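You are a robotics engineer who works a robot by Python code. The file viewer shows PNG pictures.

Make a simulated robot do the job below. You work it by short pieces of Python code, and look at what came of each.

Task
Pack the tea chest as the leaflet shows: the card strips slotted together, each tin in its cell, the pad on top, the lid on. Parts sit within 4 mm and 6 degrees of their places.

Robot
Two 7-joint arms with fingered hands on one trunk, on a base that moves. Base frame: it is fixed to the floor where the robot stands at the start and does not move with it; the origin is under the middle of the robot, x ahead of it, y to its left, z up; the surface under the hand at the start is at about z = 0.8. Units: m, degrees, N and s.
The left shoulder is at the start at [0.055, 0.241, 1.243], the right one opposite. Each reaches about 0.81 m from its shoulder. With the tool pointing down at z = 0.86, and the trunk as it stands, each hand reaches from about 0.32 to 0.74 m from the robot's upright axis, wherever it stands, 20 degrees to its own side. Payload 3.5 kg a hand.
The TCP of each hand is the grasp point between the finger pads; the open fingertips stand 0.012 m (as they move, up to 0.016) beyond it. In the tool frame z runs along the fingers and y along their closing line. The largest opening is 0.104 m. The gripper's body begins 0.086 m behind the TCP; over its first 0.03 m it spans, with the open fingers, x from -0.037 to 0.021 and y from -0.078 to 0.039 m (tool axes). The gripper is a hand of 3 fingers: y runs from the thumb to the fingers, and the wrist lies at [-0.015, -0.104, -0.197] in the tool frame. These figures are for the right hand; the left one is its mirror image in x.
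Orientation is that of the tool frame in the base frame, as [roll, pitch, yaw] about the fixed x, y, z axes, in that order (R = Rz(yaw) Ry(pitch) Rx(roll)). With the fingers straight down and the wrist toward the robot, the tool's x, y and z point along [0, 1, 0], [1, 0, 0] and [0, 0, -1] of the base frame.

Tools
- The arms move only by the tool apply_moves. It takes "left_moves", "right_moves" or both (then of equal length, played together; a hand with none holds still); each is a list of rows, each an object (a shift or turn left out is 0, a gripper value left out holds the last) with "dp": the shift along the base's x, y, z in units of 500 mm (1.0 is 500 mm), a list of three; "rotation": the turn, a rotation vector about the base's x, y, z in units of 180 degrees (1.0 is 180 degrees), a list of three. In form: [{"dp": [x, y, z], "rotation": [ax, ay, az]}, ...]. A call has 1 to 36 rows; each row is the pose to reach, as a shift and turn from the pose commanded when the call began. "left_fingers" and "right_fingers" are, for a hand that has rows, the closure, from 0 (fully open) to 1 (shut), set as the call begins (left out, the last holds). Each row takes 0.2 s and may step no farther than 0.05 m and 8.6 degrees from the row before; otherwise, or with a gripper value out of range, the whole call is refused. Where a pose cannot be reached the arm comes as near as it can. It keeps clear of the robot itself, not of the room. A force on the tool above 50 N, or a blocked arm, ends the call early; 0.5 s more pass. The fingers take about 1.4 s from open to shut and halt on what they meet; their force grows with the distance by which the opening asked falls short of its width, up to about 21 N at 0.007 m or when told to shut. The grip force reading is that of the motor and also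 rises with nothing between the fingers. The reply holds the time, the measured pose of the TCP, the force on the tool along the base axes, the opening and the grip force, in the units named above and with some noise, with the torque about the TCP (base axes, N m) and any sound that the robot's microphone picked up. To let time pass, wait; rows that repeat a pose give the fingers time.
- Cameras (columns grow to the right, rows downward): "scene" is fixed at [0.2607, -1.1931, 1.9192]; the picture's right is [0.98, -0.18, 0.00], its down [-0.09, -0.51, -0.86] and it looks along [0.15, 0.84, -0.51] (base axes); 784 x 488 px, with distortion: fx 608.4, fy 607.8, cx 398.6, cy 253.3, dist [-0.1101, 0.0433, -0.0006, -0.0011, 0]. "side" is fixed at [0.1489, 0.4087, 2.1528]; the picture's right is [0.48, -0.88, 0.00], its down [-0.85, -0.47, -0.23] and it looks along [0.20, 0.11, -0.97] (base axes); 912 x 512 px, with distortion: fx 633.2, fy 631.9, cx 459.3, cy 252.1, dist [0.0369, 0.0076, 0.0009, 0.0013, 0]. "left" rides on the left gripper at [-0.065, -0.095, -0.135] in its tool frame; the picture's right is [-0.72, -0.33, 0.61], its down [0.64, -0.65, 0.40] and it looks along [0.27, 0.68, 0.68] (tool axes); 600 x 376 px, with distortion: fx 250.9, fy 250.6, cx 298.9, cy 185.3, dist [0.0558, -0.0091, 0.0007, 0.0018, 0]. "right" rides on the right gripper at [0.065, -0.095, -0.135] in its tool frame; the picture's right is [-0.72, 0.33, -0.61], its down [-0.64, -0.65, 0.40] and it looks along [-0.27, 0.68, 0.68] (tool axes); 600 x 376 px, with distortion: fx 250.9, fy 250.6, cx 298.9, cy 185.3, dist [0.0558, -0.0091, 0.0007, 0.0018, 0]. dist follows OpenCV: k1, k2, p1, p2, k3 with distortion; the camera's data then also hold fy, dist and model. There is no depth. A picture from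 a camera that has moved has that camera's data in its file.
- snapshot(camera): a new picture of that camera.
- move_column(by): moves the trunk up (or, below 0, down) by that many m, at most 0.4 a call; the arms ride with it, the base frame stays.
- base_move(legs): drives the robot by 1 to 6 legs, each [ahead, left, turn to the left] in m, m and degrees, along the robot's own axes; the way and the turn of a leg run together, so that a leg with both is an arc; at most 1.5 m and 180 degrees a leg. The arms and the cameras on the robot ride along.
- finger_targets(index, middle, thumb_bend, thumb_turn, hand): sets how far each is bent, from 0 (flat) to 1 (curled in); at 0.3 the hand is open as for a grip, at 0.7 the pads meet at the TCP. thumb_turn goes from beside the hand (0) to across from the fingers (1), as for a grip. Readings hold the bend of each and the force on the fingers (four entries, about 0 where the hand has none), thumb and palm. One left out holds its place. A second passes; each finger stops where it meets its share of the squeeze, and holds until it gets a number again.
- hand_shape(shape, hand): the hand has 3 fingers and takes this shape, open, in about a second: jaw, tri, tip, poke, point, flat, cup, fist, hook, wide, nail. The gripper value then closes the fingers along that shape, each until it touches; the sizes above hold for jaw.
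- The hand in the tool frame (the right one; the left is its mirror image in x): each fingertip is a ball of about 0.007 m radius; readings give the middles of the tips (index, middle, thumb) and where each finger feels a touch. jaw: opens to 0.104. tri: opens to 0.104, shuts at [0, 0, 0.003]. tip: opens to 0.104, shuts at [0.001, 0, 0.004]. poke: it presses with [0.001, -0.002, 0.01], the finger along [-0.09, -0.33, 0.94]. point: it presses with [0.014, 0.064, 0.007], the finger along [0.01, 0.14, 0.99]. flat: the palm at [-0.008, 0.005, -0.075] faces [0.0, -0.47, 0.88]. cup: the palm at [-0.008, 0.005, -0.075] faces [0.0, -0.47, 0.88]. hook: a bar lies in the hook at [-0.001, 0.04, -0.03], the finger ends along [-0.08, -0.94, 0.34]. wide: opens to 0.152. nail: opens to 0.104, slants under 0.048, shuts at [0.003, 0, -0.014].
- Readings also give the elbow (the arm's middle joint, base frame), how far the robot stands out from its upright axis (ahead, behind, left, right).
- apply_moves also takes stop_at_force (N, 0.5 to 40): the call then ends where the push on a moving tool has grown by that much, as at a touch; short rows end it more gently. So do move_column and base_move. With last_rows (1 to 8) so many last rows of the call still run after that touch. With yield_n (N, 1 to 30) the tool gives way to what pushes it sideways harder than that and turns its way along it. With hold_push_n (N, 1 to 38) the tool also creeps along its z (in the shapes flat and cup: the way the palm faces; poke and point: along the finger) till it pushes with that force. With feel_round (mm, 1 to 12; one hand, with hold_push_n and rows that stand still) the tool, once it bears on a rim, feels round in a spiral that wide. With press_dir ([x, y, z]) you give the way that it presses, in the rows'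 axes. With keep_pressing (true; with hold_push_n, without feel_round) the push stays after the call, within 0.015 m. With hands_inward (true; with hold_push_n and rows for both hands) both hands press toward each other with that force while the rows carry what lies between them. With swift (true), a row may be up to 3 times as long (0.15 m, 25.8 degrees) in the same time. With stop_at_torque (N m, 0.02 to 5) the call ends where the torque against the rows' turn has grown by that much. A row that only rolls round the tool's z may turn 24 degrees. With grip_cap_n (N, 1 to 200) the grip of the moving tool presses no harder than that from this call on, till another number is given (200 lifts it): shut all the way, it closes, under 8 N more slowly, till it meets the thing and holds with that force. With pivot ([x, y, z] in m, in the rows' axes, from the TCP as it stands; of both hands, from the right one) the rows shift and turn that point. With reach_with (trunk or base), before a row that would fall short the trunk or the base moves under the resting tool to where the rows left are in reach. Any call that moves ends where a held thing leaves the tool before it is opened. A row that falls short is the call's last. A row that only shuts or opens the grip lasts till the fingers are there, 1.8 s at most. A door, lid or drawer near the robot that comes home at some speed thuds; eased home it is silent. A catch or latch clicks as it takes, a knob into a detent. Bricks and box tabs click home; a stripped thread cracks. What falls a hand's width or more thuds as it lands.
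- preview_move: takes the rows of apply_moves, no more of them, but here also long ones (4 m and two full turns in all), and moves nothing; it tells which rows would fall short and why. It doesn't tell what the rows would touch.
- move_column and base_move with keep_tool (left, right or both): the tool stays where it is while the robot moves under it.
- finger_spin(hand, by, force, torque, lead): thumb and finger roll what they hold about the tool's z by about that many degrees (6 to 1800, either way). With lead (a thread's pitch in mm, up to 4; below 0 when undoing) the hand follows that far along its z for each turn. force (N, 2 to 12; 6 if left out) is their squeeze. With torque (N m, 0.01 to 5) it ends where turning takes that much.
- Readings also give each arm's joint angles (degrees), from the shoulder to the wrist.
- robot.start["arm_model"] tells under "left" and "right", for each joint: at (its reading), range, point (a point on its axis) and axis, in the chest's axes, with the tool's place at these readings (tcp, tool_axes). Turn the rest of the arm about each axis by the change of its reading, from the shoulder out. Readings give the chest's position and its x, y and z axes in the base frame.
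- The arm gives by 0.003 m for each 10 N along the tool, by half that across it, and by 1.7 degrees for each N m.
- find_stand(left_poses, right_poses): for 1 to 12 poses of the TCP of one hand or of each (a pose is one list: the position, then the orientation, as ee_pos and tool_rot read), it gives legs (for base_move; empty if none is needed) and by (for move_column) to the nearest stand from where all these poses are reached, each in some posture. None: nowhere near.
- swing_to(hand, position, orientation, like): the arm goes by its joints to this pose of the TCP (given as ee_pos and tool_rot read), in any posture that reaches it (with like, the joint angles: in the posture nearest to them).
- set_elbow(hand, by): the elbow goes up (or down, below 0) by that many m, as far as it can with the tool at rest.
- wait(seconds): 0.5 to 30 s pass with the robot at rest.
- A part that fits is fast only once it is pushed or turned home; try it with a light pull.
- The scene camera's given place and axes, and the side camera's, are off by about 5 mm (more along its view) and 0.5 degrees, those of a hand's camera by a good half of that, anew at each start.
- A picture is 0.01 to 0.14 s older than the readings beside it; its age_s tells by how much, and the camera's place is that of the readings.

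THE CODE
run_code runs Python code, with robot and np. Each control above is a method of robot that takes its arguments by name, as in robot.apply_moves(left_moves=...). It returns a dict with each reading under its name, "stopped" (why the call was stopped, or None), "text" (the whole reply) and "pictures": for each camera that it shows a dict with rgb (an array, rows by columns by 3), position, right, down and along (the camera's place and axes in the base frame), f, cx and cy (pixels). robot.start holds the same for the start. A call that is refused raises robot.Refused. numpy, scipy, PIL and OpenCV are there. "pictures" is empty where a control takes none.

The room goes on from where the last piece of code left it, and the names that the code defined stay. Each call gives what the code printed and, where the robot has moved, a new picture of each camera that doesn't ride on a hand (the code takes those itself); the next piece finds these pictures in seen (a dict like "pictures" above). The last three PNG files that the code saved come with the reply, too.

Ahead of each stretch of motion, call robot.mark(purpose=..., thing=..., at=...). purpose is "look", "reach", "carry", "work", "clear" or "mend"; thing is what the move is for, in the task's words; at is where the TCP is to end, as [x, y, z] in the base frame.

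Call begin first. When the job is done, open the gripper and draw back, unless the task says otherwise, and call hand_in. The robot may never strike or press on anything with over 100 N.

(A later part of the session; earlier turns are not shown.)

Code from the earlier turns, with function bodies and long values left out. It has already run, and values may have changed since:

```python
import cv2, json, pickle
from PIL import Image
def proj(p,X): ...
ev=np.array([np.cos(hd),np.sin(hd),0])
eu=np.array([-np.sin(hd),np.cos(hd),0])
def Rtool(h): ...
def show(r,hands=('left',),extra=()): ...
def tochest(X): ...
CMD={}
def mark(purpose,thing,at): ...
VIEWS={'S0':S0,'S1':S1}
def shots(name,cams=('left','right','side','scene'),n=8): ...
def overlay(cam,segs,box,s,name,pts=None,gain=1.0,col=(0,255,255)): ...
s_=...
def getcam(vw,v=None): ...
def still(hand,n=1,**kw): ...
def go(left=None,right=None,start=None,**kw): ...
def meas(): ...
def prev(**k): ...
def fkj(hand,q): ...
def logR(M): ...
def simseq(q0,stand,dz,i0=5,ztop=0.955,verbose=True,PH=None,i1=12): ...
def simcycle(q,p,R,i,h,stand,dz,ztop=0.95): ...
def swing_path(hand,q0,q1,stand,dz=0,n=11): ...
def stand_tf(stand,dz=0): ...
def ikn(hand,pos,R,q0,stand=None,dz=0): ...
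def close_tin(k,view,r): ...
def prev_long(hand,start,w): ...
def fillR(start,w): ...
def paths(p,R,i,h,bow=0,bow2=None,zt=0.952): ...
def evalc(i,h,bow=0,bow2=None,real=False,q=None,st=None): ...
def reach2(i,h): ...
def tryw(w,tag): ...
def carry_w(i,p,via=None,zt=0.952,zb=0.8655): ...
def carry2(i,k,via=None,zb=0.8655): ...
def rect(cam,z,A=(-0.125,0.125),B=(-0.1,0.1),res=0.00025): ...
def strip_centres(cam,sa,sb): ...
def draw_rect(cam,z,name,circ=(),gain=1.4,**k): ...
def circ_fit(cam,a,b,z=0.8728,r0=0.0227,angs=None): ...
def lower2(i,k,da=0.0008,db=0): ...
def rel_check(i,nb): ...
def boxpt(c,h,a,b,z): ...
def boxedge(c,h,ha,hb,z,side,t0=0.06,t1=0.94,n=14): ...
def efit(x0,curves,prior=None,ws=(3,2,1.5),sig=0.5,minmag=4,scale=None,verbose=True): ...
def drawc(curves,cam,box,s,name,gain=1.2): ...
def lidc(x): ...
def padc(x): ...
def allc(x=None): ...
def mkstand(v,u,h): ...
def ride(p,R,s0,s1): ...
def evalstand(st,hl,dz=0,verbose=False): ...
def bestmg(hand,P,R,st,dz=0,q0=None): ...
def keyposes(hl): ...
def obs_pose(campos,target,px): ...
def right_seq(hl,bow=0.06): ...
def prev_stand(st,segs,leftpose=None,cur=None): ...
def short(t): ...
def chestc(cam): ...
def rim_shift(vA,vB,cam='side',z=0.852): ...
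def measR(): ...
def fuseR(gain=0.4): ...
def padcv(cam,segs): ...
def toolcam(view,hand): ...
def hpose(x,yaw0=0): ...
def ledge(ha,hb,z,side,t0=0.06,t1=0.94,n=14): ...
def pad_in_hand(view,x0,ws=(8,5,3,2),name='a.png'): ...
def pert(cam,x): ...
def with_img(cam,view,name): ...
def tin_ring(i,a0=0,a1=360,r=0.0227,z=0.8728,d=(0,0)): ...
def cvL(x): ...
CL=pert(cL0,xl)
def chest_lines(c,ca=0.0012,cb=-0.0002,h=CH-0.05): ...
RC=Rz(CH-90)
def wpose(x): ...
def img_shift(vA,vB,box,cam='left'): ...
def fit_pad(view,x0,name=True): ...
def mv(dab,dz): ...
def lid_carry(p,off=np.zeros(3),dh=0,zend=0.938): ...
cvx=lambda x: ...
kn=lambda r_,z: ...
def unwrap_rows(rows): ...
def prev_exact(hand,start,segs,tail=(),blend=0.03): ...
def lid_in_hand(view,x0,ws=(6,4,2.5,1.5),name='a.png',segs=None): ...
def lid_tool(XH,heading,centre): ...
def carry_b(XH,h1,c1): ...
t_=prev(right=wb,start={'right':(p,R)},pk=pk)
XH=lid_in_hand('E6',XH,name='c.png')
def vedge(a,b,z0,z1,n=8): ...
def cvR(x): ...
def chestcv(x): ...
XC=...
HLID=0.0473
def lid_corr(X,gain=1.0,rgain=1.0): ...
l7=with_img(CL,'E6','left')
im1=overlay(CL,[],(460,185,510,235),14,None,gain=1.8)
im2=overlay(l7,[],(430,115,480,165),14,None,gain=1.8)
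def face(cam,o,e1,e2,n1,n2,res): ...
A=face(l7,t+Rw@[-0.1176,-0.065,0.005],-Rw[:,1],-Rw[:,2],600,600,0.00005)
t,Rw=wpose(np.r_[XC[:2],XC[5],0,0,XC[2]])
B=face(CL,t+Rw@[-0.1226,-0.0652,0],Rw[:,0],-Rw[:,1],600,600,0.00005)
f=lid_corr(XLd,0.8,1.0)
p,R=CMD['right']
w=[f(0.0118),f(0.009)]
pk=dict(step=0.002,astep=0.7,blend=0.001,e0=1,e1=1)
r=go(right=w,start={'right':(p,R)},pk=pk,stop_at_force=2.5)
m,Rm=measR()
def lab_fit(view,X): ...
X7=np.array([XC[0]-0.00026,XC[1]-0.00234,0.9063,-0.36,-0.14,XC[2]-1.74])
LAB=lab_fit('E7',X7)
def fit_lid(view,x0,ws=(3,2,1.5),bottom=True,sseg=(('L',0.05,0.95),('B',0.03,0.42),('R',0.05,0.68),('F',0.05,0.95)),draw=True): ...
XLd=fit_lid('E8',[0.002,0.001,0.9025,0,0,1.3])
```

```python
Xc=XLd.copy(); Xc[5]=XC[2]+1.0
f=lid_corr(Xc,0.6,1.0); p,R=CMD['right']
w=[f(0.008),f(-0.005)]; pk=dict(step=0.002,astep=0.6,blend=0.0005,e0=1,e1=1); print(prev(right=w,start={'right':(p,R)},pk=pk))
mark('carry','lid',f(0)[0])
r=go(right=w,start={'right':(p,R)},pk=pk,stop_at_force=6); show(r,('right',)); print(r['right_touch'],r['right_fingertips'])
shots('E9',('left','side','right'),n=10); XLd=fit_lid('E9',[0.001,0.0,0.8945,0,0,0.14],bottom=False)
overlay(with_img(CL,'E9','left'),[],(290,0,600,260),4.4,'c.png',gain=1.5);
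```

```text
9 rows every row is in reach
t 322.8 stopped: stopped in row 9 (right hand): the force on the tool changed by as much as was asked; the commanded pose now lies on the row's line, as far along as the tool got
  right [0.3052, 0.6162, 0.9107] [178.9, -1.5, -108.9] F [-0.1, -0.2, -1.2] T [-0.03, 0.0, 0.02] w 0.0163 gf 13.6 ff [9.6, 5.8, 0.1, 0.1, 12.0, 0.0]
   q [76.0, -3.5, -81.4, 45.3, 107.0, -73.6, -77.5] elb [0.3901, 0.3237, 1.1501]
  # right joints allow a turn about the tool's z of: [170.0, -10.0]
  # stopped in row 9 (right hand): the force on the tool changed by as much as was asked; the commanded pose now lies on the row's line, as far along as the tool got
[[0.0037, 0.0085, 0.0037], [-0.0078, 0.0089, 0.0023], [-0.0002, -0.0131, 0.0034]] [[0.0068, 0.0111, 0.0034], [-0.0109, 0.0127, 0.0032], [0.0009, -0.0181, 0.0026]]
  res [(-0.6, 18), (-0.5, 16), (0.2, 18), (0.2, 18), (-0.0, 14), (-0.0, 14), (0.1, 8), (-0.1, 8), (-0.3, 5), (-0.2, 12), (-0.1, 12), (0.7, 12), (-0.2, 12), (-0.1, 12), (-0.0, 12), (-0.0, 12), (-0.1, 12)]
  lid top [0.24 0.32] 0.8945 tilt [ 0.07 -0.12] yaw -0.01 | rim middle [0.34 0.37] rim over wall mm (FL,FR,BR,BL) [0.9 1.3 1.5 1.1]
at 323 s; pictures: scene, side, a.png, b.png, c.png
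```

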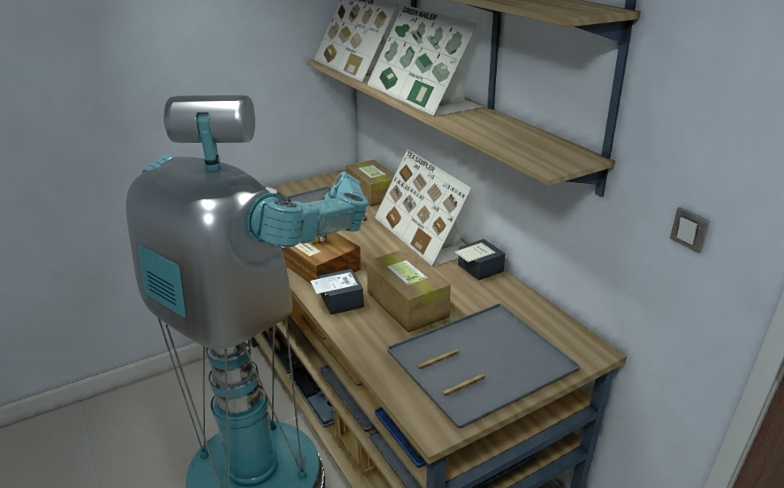

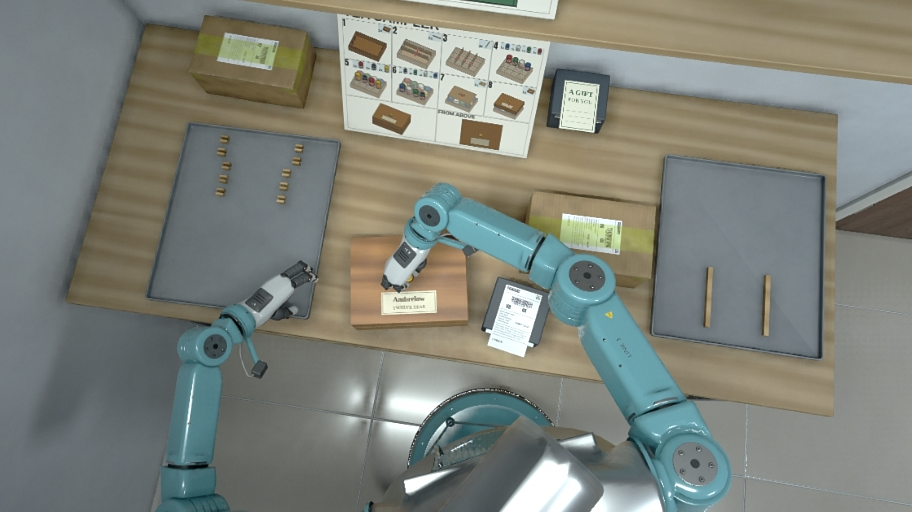

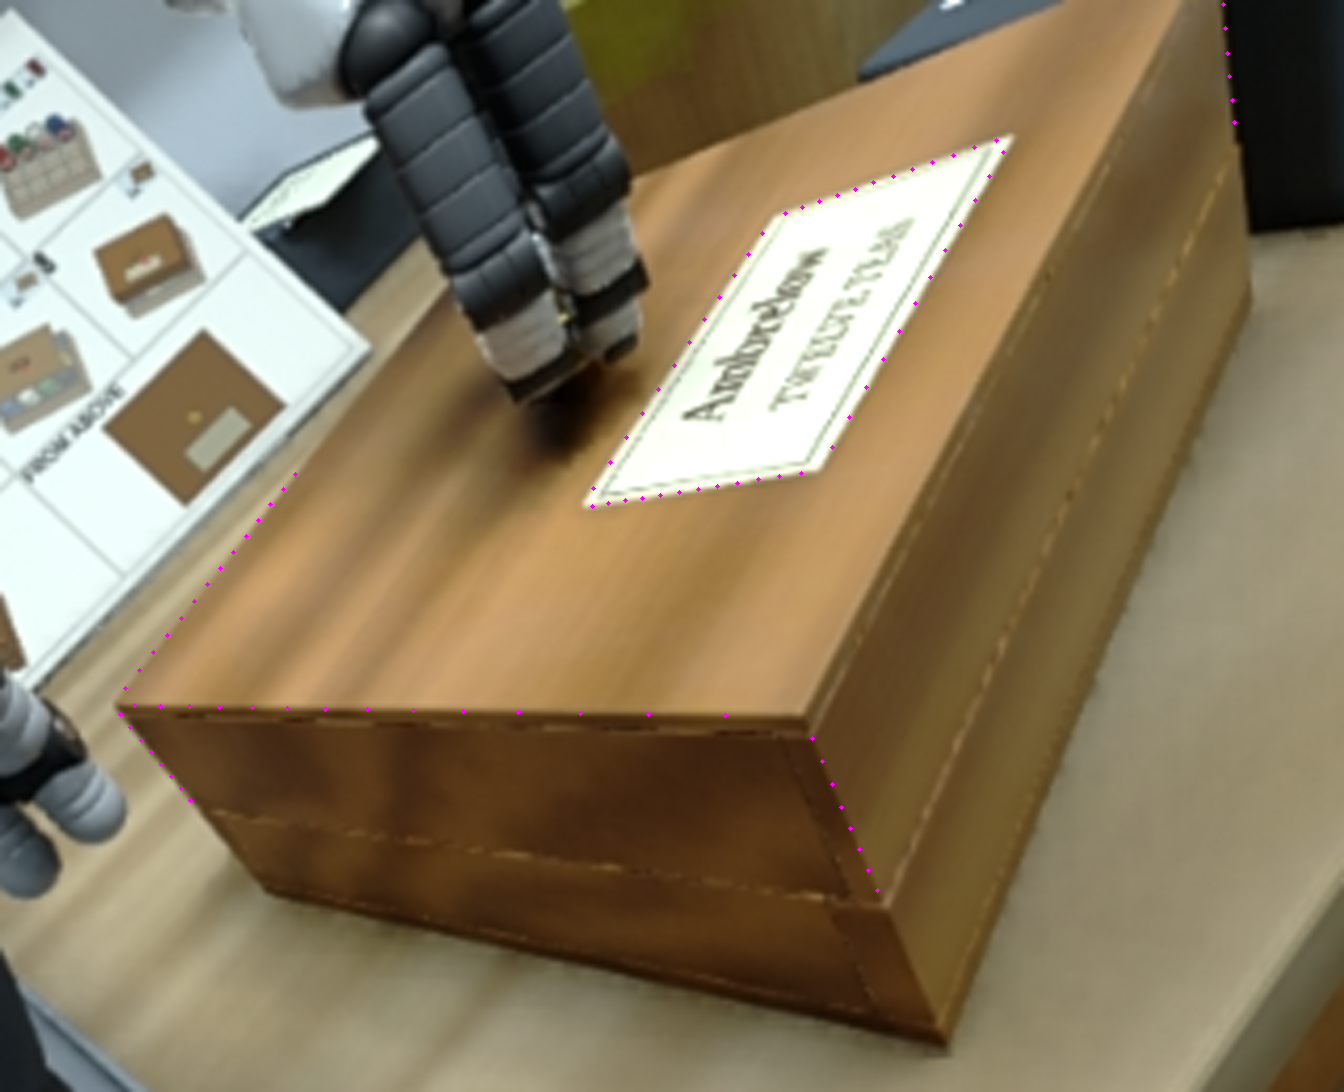

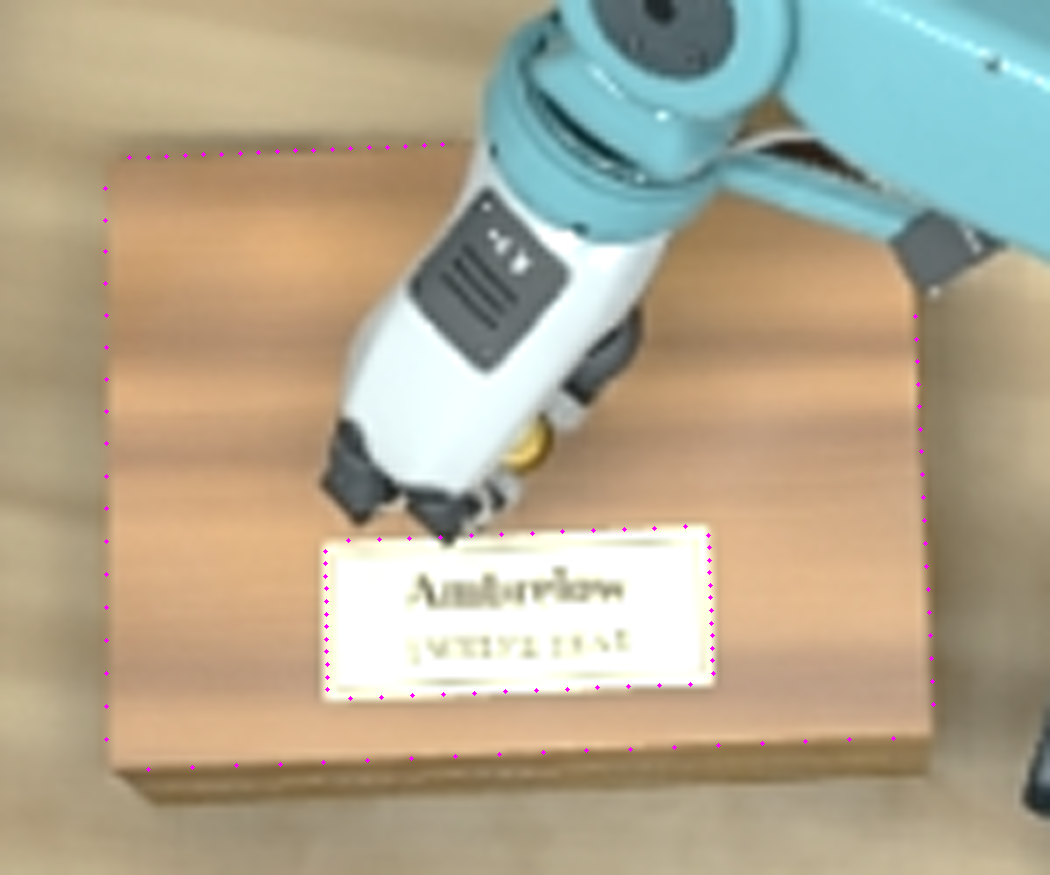

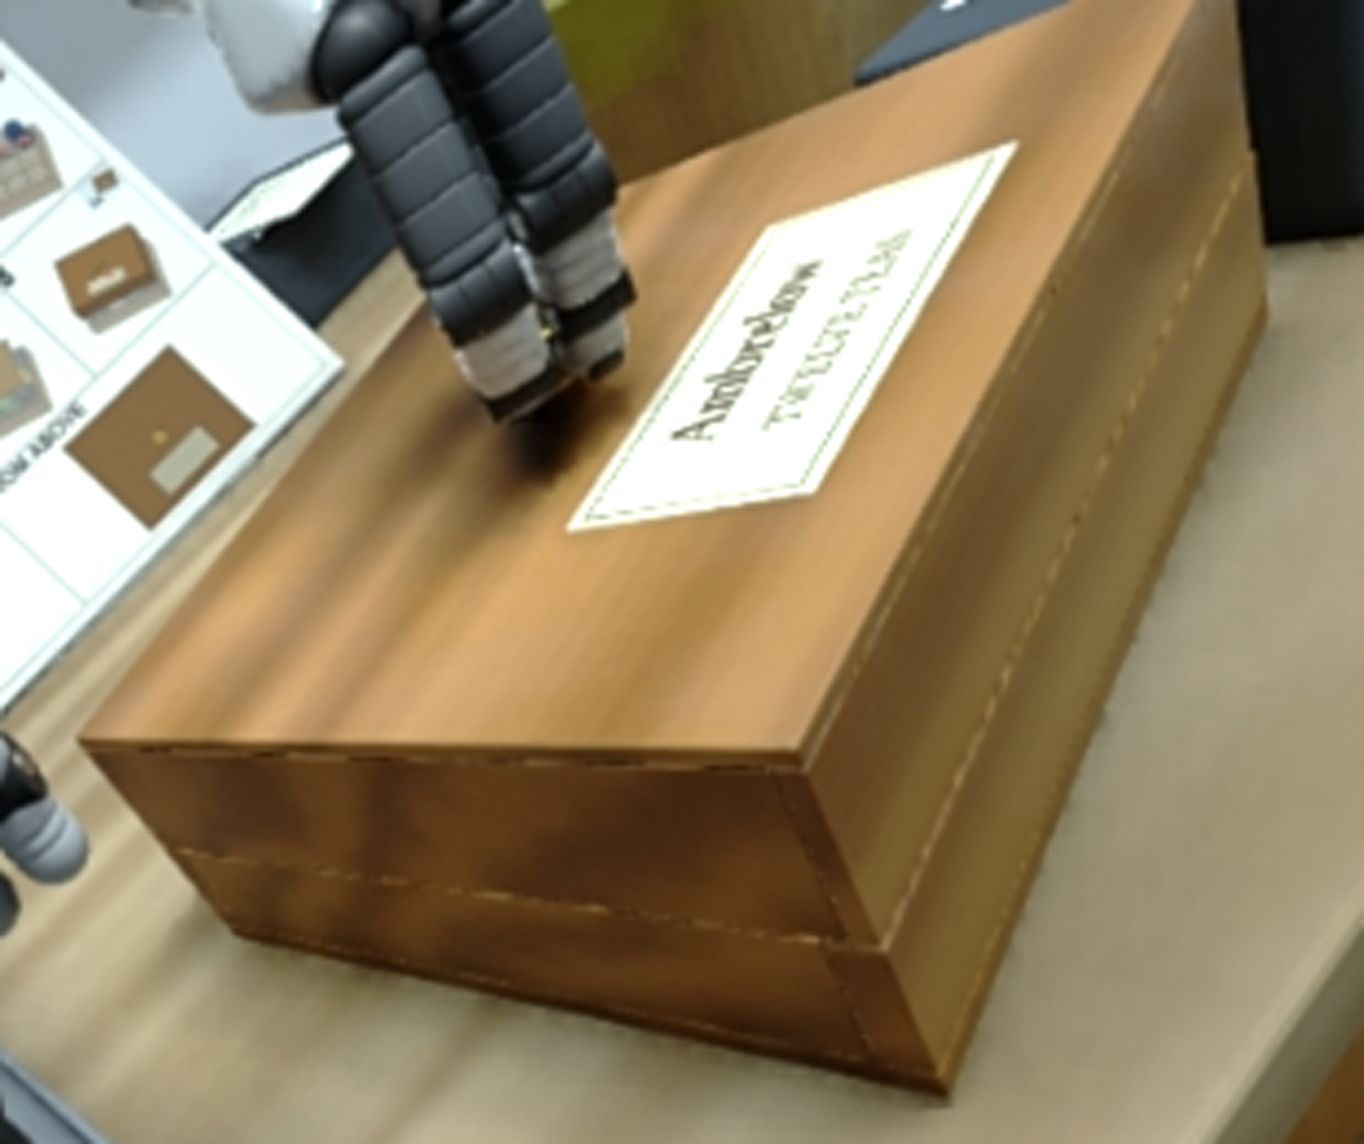

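```python
m,Rm=measR(); p,R=m,CMD['right'][1]; X9=XLd.copy()
mark('work','lid',p-[0,0,0.002])
r=go(right=[(p-[0,0,0.009],R)],start={'right':(p,R)},pk=dict(step=0.0015,e0=1,e1=1),stop_at_force=12); show(r,('right',)); print(r['right_touch'])
shots('E10',('left','side','scene'),n=10); XLd=fit_lid('E10',X9,bottom=False,draw=False)
overlay(with_img(CL,'E10','left'),[],(290,0,600,260),4.4,'a.png',gain=1.5); overlay(getcam(('E10','scene')),[],(270,215,380,295),10,'b.png',gain=1.5);
```

```text
t 324.7 stopped: stopped in row 7 (right hand): the force on the tool changed by as much as was asked; the commanded pose now lies on the row's line, as far along as the tool got
  right [0.3052, 0.6167, 0.91] [178.9, -1.5, -108.8] F [-1.5, -3.4, 1.1] T [-0.02, 0.04, 0.03] w 0.0168 gf 14.1 ff [11.6, 7.1, 0.0, 0.0, 12.5, 0.0]
   q [75.7, -3.9, -81.1, 44.7, 106.7, -73.8, -77.9] elb [0.3913, 0.3249, 1.1479]
  # right joints allow a turn about the tool's z of: [170.0, -10.0]
  # stopped in row 7 (right hand): the force on the tool changed by as much as was asked; the commanded pose now lies on the row's line, as far along as the tool got
[[0.0027, 0.008, 0.0044], [-0.0088, 0.0094, 0.002], [-0.0004, -0.0134, 0.003]]
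  res [(-0.7, 18), (-0.6, 16), (0.2, 18), (0.1, 18), (0.0, 14), (-0.0, 14), (-0.0, 8), (-0.1, 8), (-0.3, 5), (-0.3, 12), (-0.2, 12), (0.5, 12), (-0.1, 12), (-0.1, 12), (-0.0, 12), (0.0, 12), (-0.1, 12)]
  lid top [-0.23  0.53] 0.8943 tilt [ 0.05 -0.15] yaw -0.02 | rim middle [-0.1   0.57] rim over wall mm (FL,FR,BR,BL) [0.5 1.2 1.3 0.7]
at 325 s; pictures: scene, side, a.png, b.png
```

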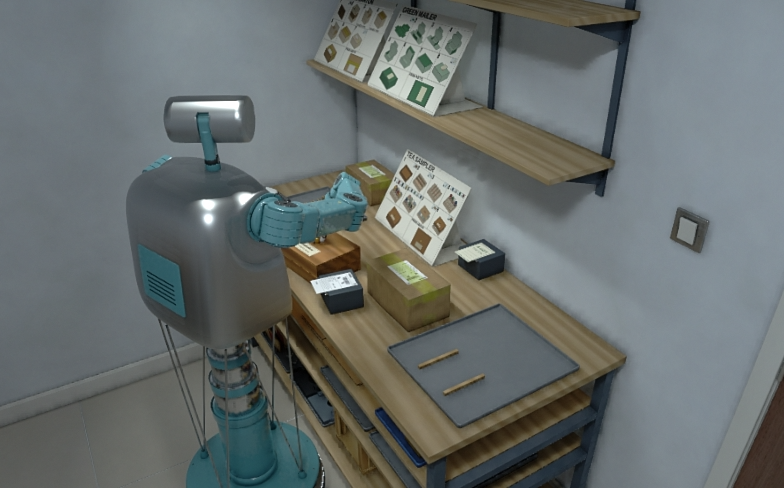

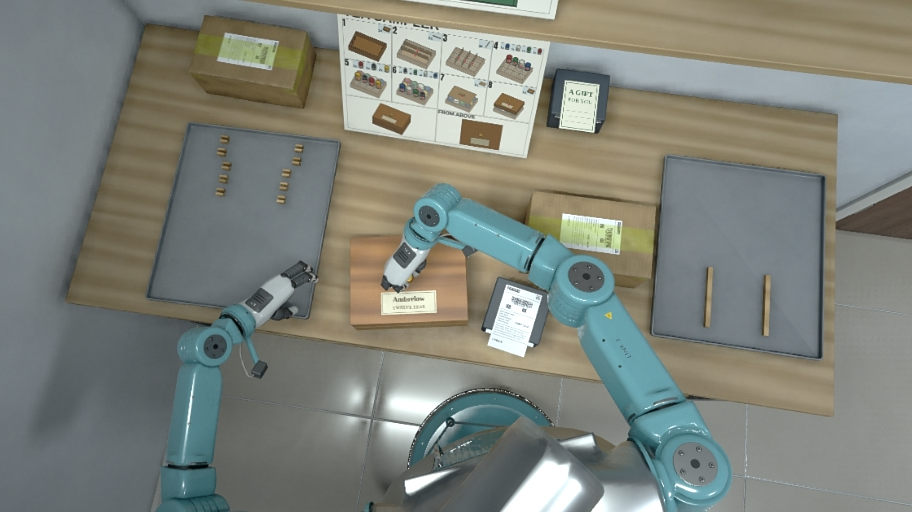

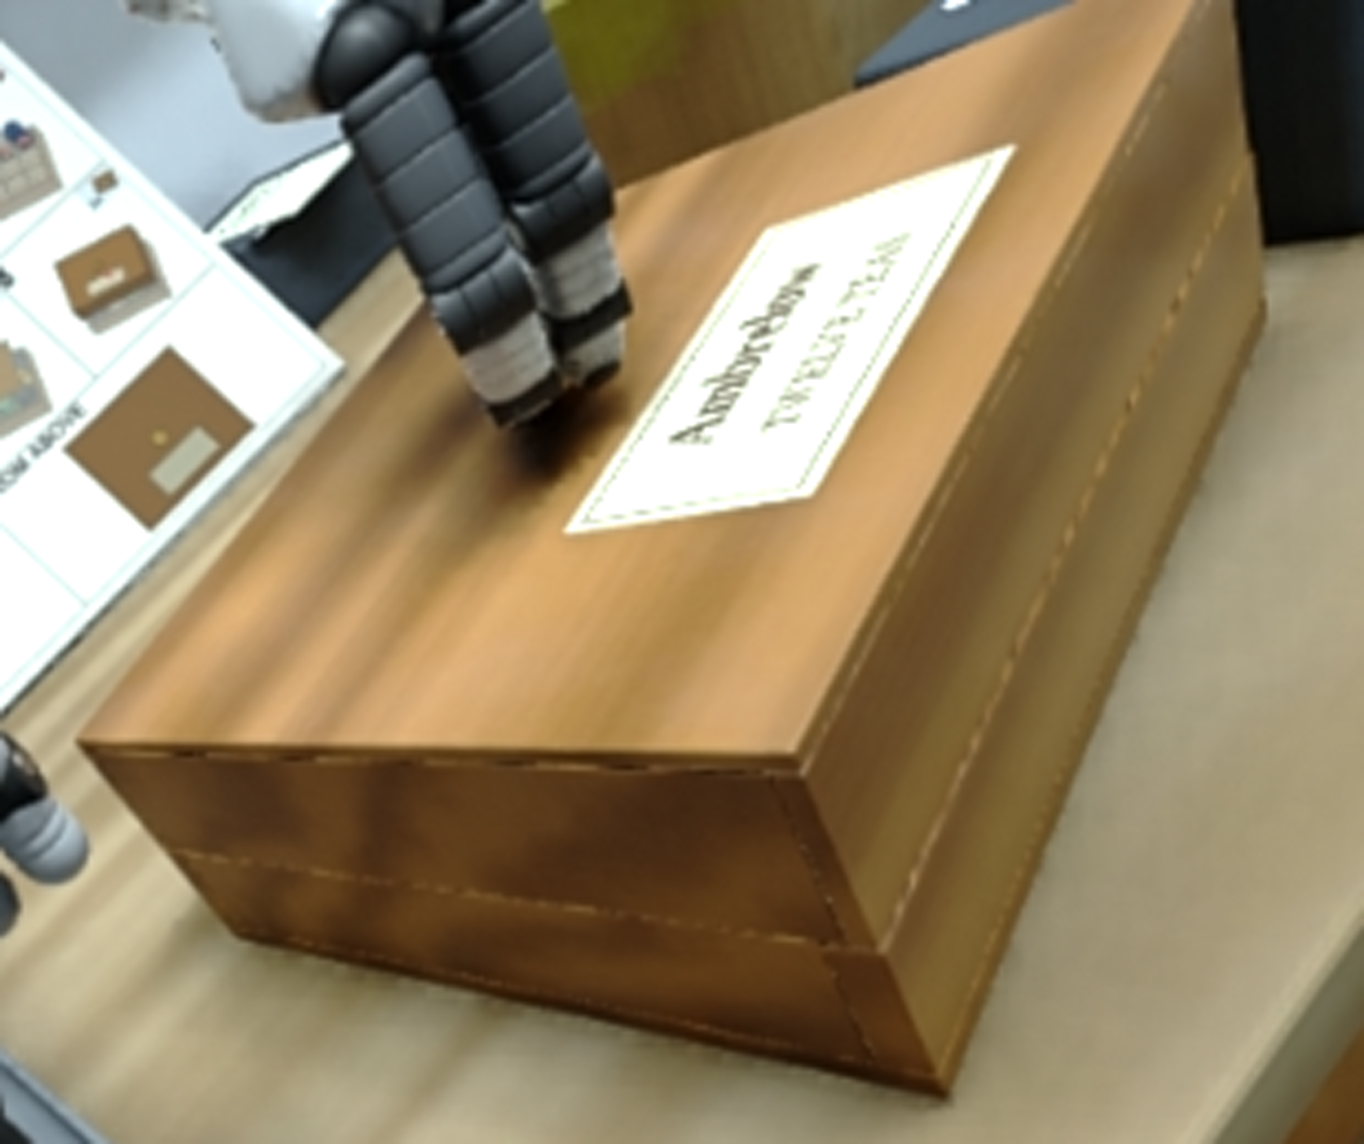

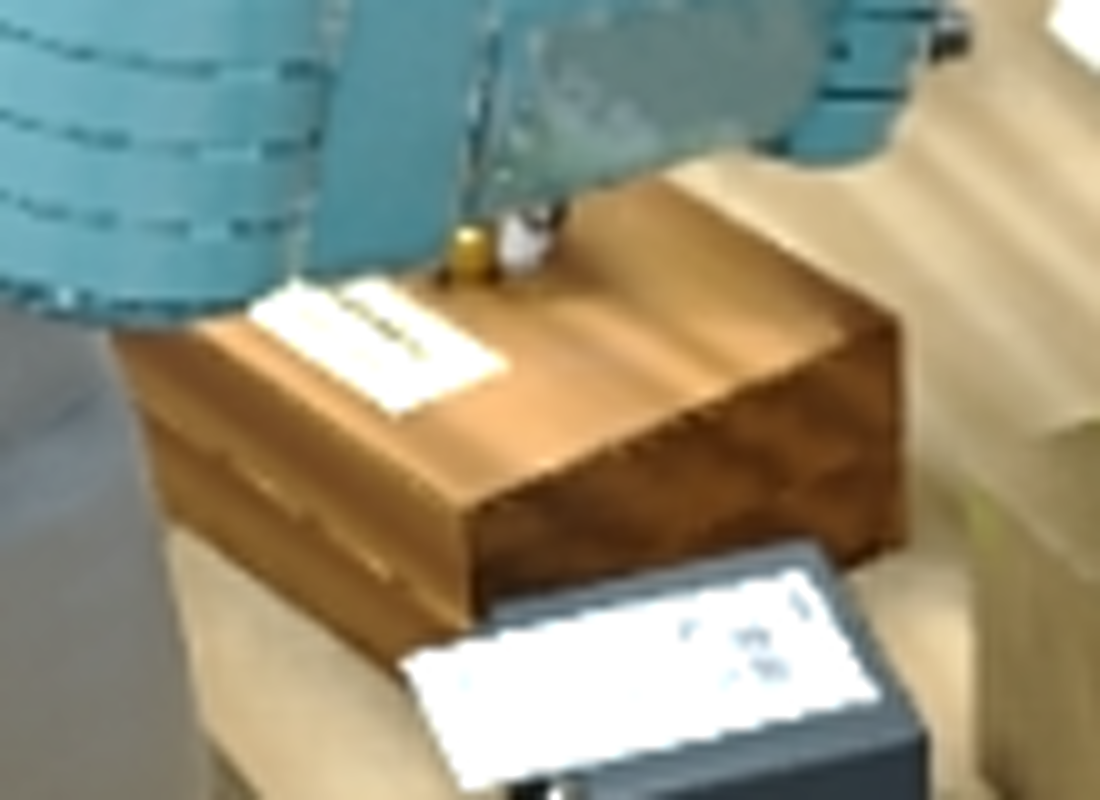

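```python
p,R=measR(); e=p+[0,0,0.12]-eu*0.12-ev*0.0
mark('clear','lid',e)
r=still('right',1,right_fingers=0.60,grip_cap_n=200); show(r,('right',)); print(r['right_touch'])
p,R=measR(); pl_,Rl_=meas()
wr=[(p+[0,0,0.05],None),(e,Rtool(140))]; wl=[(pl_+eu*0.03+[0,0,0.03],None),(pl_+eu*0.07-ev*0.01+[0,0,0.07],None)]
t_=prev(left=wl,right=wr,start={'left':(pl_,Rl_),'right':(p,R)},pk=dict(blend=0.03)); print(t_); assert 'every row' in t_
r=go(left=wl,right=wr,start={'left':(pl_,Rl_),'right':(p,R)},pk=dict(blend=0.03),left_fingers=0.0,right_fingers=0.0); show(r,('left','right'))
shots('Z',n=10)
overlay(getcam(('Z','left')),[],(280,0,600,260),4,'a.png',gain=1.4); overlay(getcam(('Z','right')),[],(0,0,600,376),2.2,'b.png',gain=1.2)
s_=getcam(('Z','side'))
def cvz(x):
    t,Rw=wpose(np.r_[x[:2],0.8943,0,0,x[2]]); return [(s_,(ledge(LAB[2],LAB[3],0,sd,n=12)+[LAB[0],LAB[1],0])@Rw.T+t) for sd in 'FBLR']
xz=efit(XLd[[0,1,5]],cvz,ws=(2,1.5),scale=[1e-3,1e-3,0.3]); print(((xz[:2]-XC[:2])*1000).round(1),(xz[2]-XC[2]).round(2))
A=np.abs(VIEWS['Z']['side']['rgbf']/VIEWS['Z']['side']['rgbf'].mean()-VIEWS['S0']['side']['rgbf']/VIEWS['S0']['side']['rgbf'].mean()).mean(2)
Image.fromarray(np.vstack([VIEWS['S0']['side']['rgb'],np.repeat(np.clip(A*400,0,255).astype(np.uint8)[...,None],3,2)])).save('c.png')
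```

```text
t 326.6 stopped: None
  right [0.3052, 0.6179, 0.9109] [178.9, -1.5, -109.0] F [0.5, -1.6, 0.3] T [0.01, 0.0, 0.01] w 0.0411 gf 0.1 ff [0.1, 0.0, 0.1, 0.0, 0.1, 0.1]
   q [75.7, -3.7, -81.0, 45.0, 106.6, -73.7, -77.6] elb [0.3913, 0.3249, 1.1479]
  # right joints allow a turn about the tool's z of: [170.0, -10.0]
Traceback (most recent call last):
  File "code207", line 3, in <module>
    r=still('right',1,right_fingers=0.60,grip_cap_n=200); show(r,('right',)); print(r['right_touch'])
                                                                                    ~^^^^^^^^^^^^^^^
KeyError: 'right_touch'
at 327 s; pictures: scene, side
```

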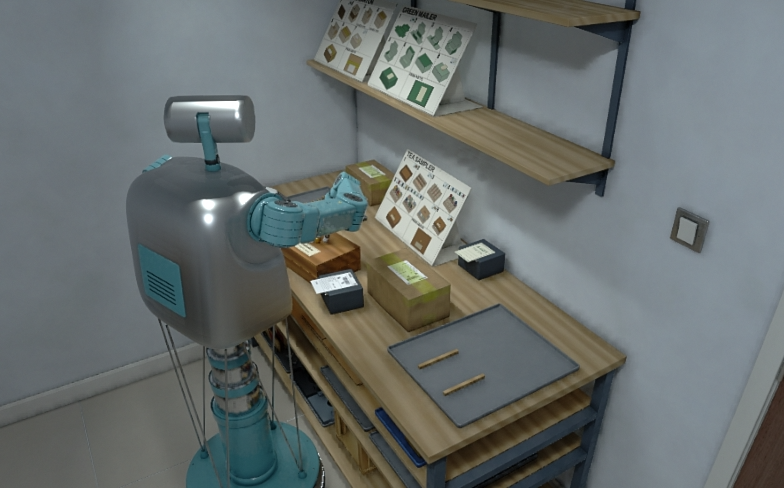

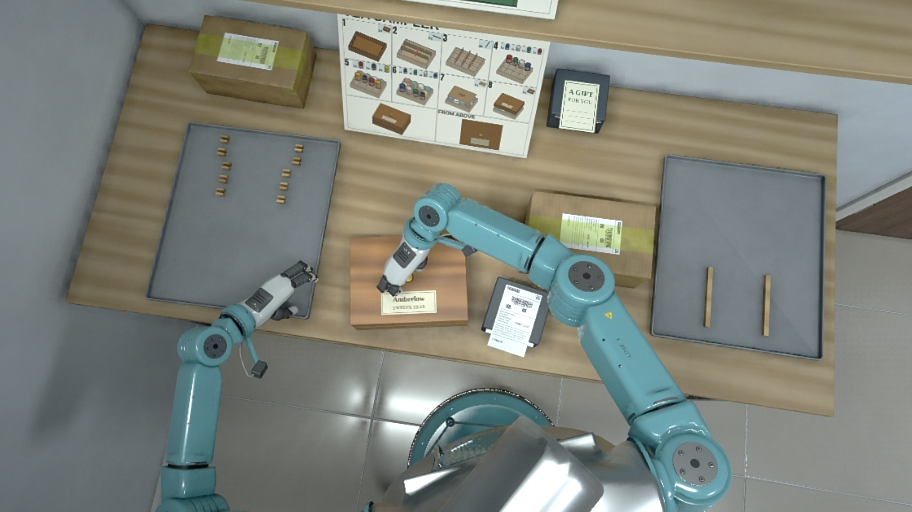

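```python
p,R=measR(); pl_,Rl_=meas()
wr=[(p+[0,0,0.05],None),(e,Rtool(140))]; wl=[(pl_+eu*0.03+[0,0,0.03],None),(pl_+eu*0.07-ev*0.01+[0,0,0.07],None)]
t_=prev(left=wl,right=wr,start={'left':(pl_,Rl_),'right':(p,R)},pk=dict(blend=0.03)); print(t_); assert 'every row' in t_
mark('clear','lid',e)
r=go(left=wl,right=wr,start={'left':(pl_,Rl_),'right':(p,R)},pk=dict(blend=0.03),left_fingers=0.0,right_fingers=0.0); show(r,('left','right'))
shots('Z',n=10)
overlay(getcam(('Z','left')),[],(280,0,600,260),4,'a.png',gain=1.4); overlay(getcam(('Z','right')),[],(0,0,600,376),2.2,'b.png',gain=1.2)
s_=getcam(('Z','side'))
def cvz(x):
    t,Rw=wpose(np.r_[x[:2],0.8943,0,0,x[2]]); return [(s_,(ledge(LAB[2],LAB[3],0,sd,n=12)+[LAB[0],LAB[1],0])@Rw.T+t) for sd in 'FBLR']
xz=efit(XLd[[0,1,5]],cvz,ws=(2,1.5),scale=[1e-3,1e-3,0.3]); print(((xz[:2]-XC[:2])*1000).round(1),(xz[2]-XC[2]).round(2))
A=np.abs(VIEWS['Z']['side']['rgbf']/VIEWS['Z']['side']['rgbf'].mean()-VIEWS['S0']['side']['rgbf']/VIEWS['S0']['side']['rgbf'].mean()).mean(2)
Image.fromarray(np.vstack([VIEWS['S0']['side']['rgb'],np.repeat(np.clip(A*400,0,255).astype(np.uint8)[...,None],3,2)])).save('c.png')
```

```text
7 rows every row is in reach
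t 328.5 stopped: None
  left [0.1431, 0.8416, 0.9909] [161.2, 7.2, 84.8] F [0.3, 0.2, 0.2] T [0.0, -0.03, 0.01] w 0.0964 gf 0.0 ff [0.0, 0.0, 0.0, 0.0, 0.0, 0.0]
   q [28.1, 61.0, -15.4, 87.9, 106.6, -61.0, -47.0] elb [-0.2225, 0.7049, 1.115]
  right [0.3486, 0.5036, 1.0291] [179.8, 0.2, -130.2] F [0.5, -1.0, 0.5] T [0.01, 0.0, -0.01] w 0.1041 gf 0.1 ff [0.1, 0.1, 0.0, 0.0, 0.0, 0.0]
   q [85.2, 32.7, -80.5, 101.0, 101.9, -63.5, -34.1] elb [0.5019, 0.1744, 1.2024]
  # left joints allow a turn about the tool's z of: [130.0, -200.0]
  # right joints allow a turn about the tool's z of: [180.0, -150.0]
  res [(-0.1, 12), (0.1, 12), (0.3, 12), (-0.2, 12)]
[-0.7  0.1] 0.01
at 334 s; pictures: scene, side, a.png, b.png, c.png
```

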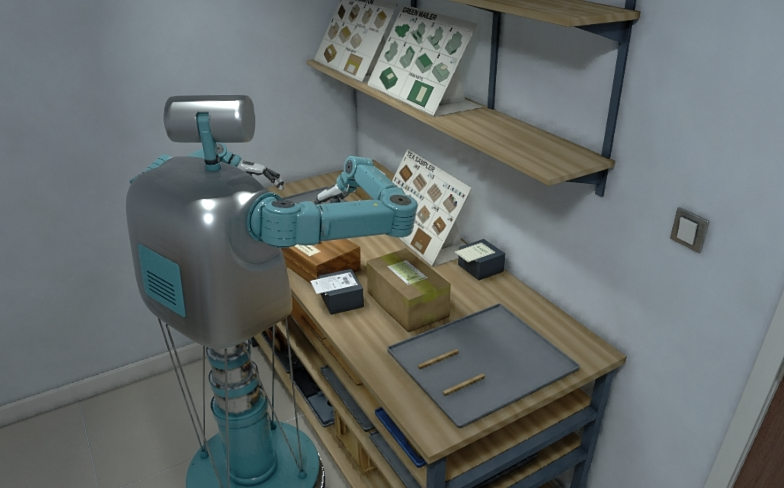

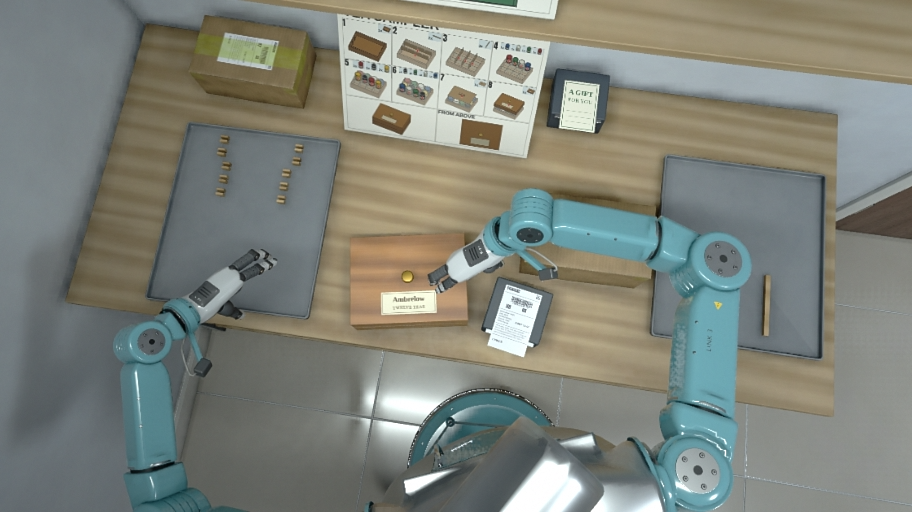

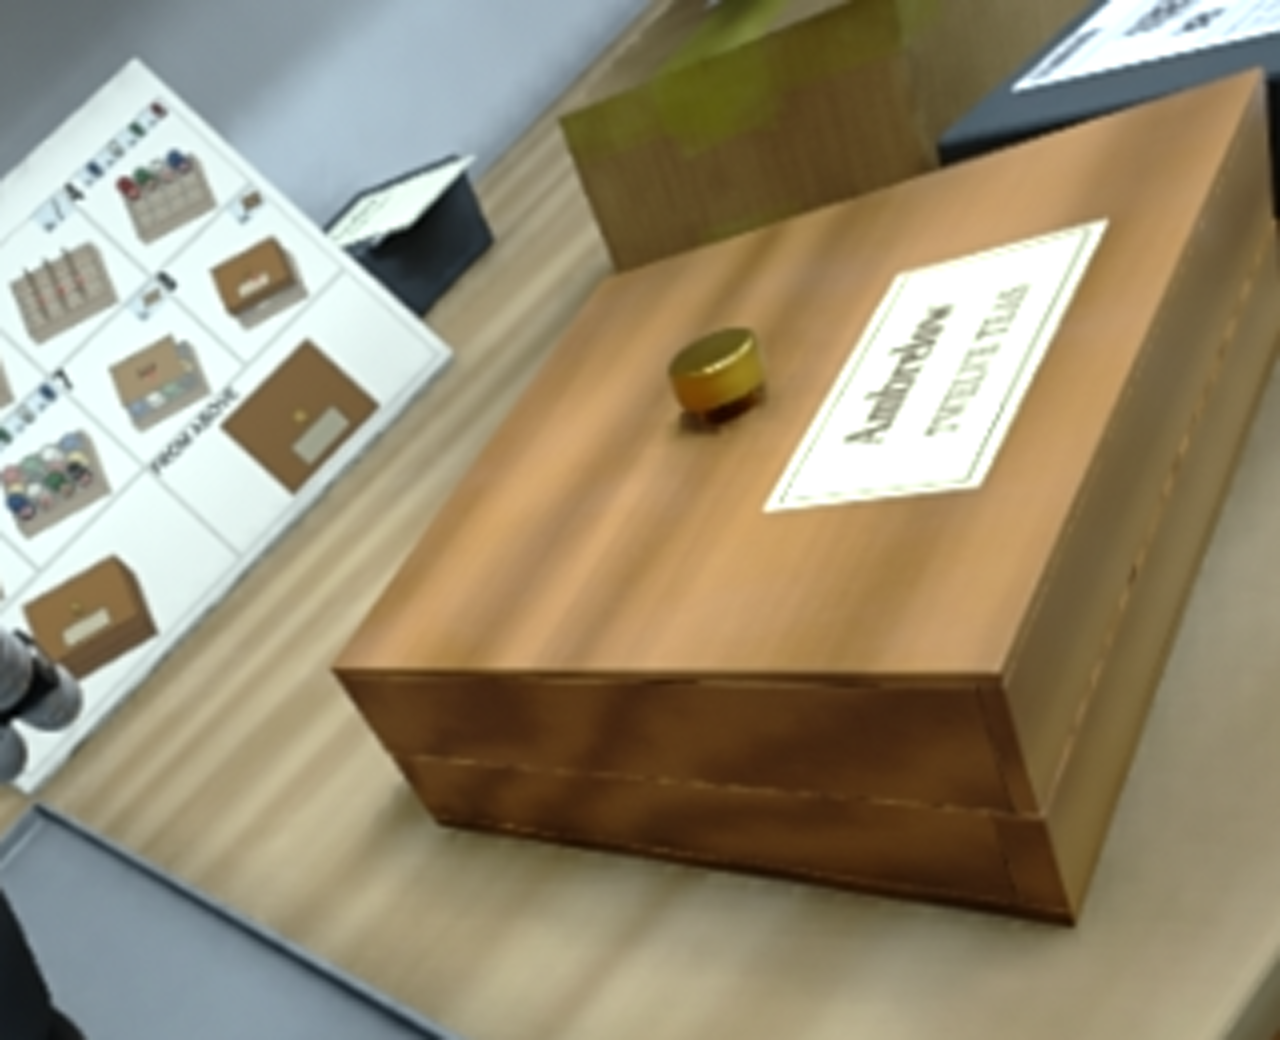

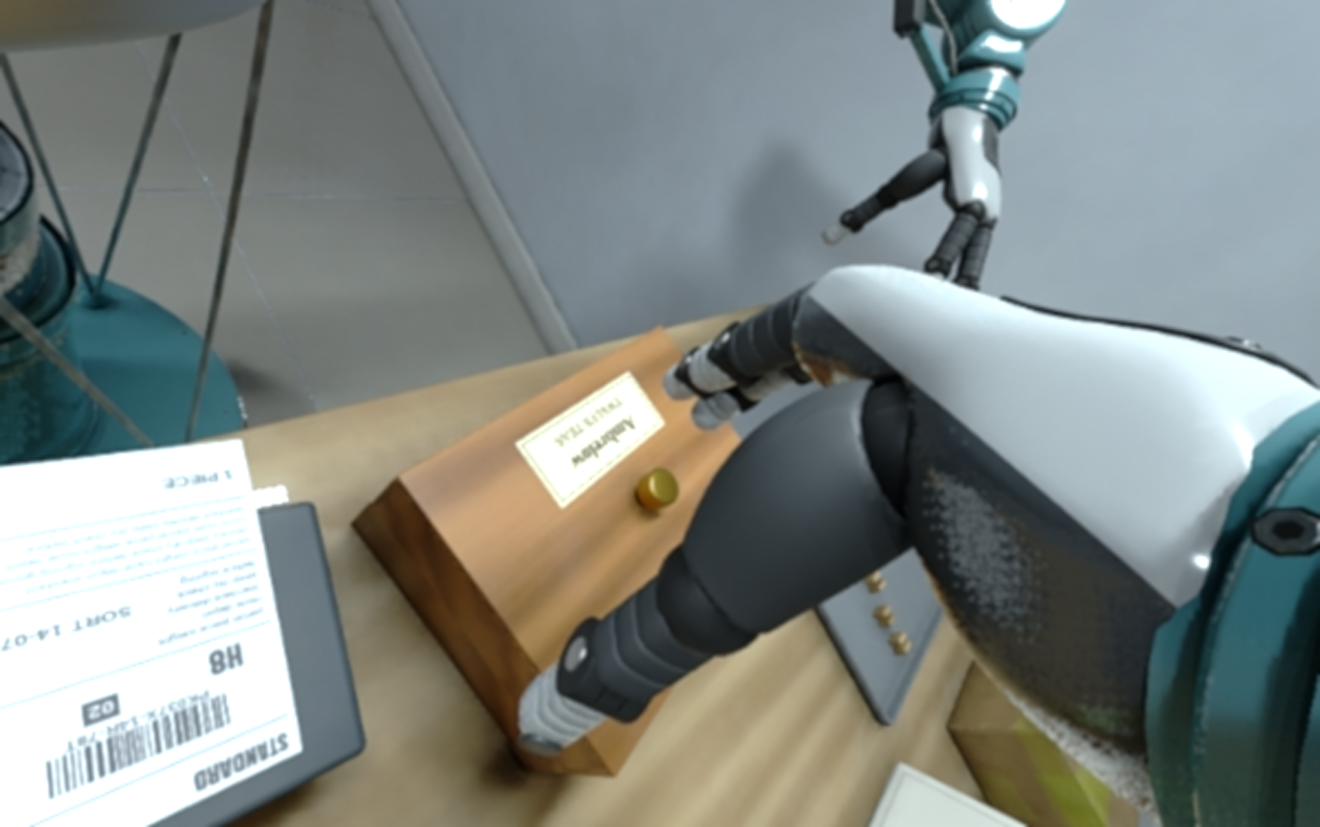

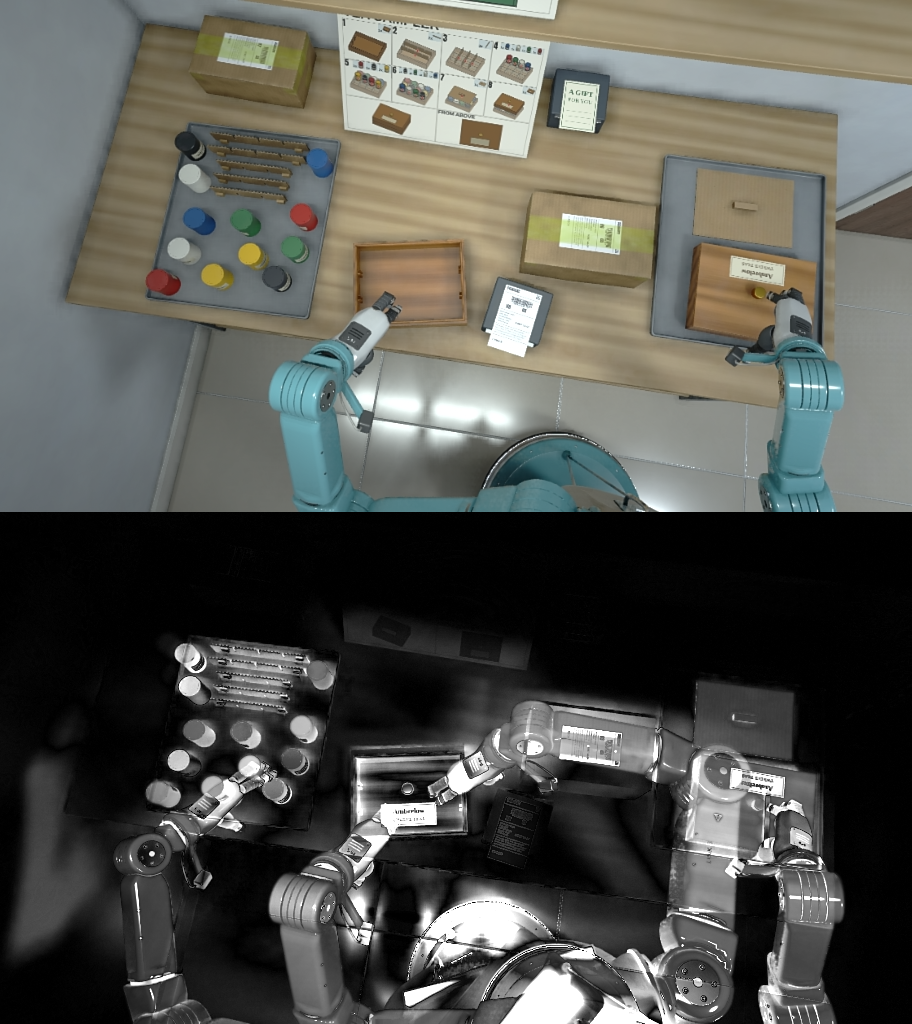

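Request:
hand_in()

```text
Handed in.
```

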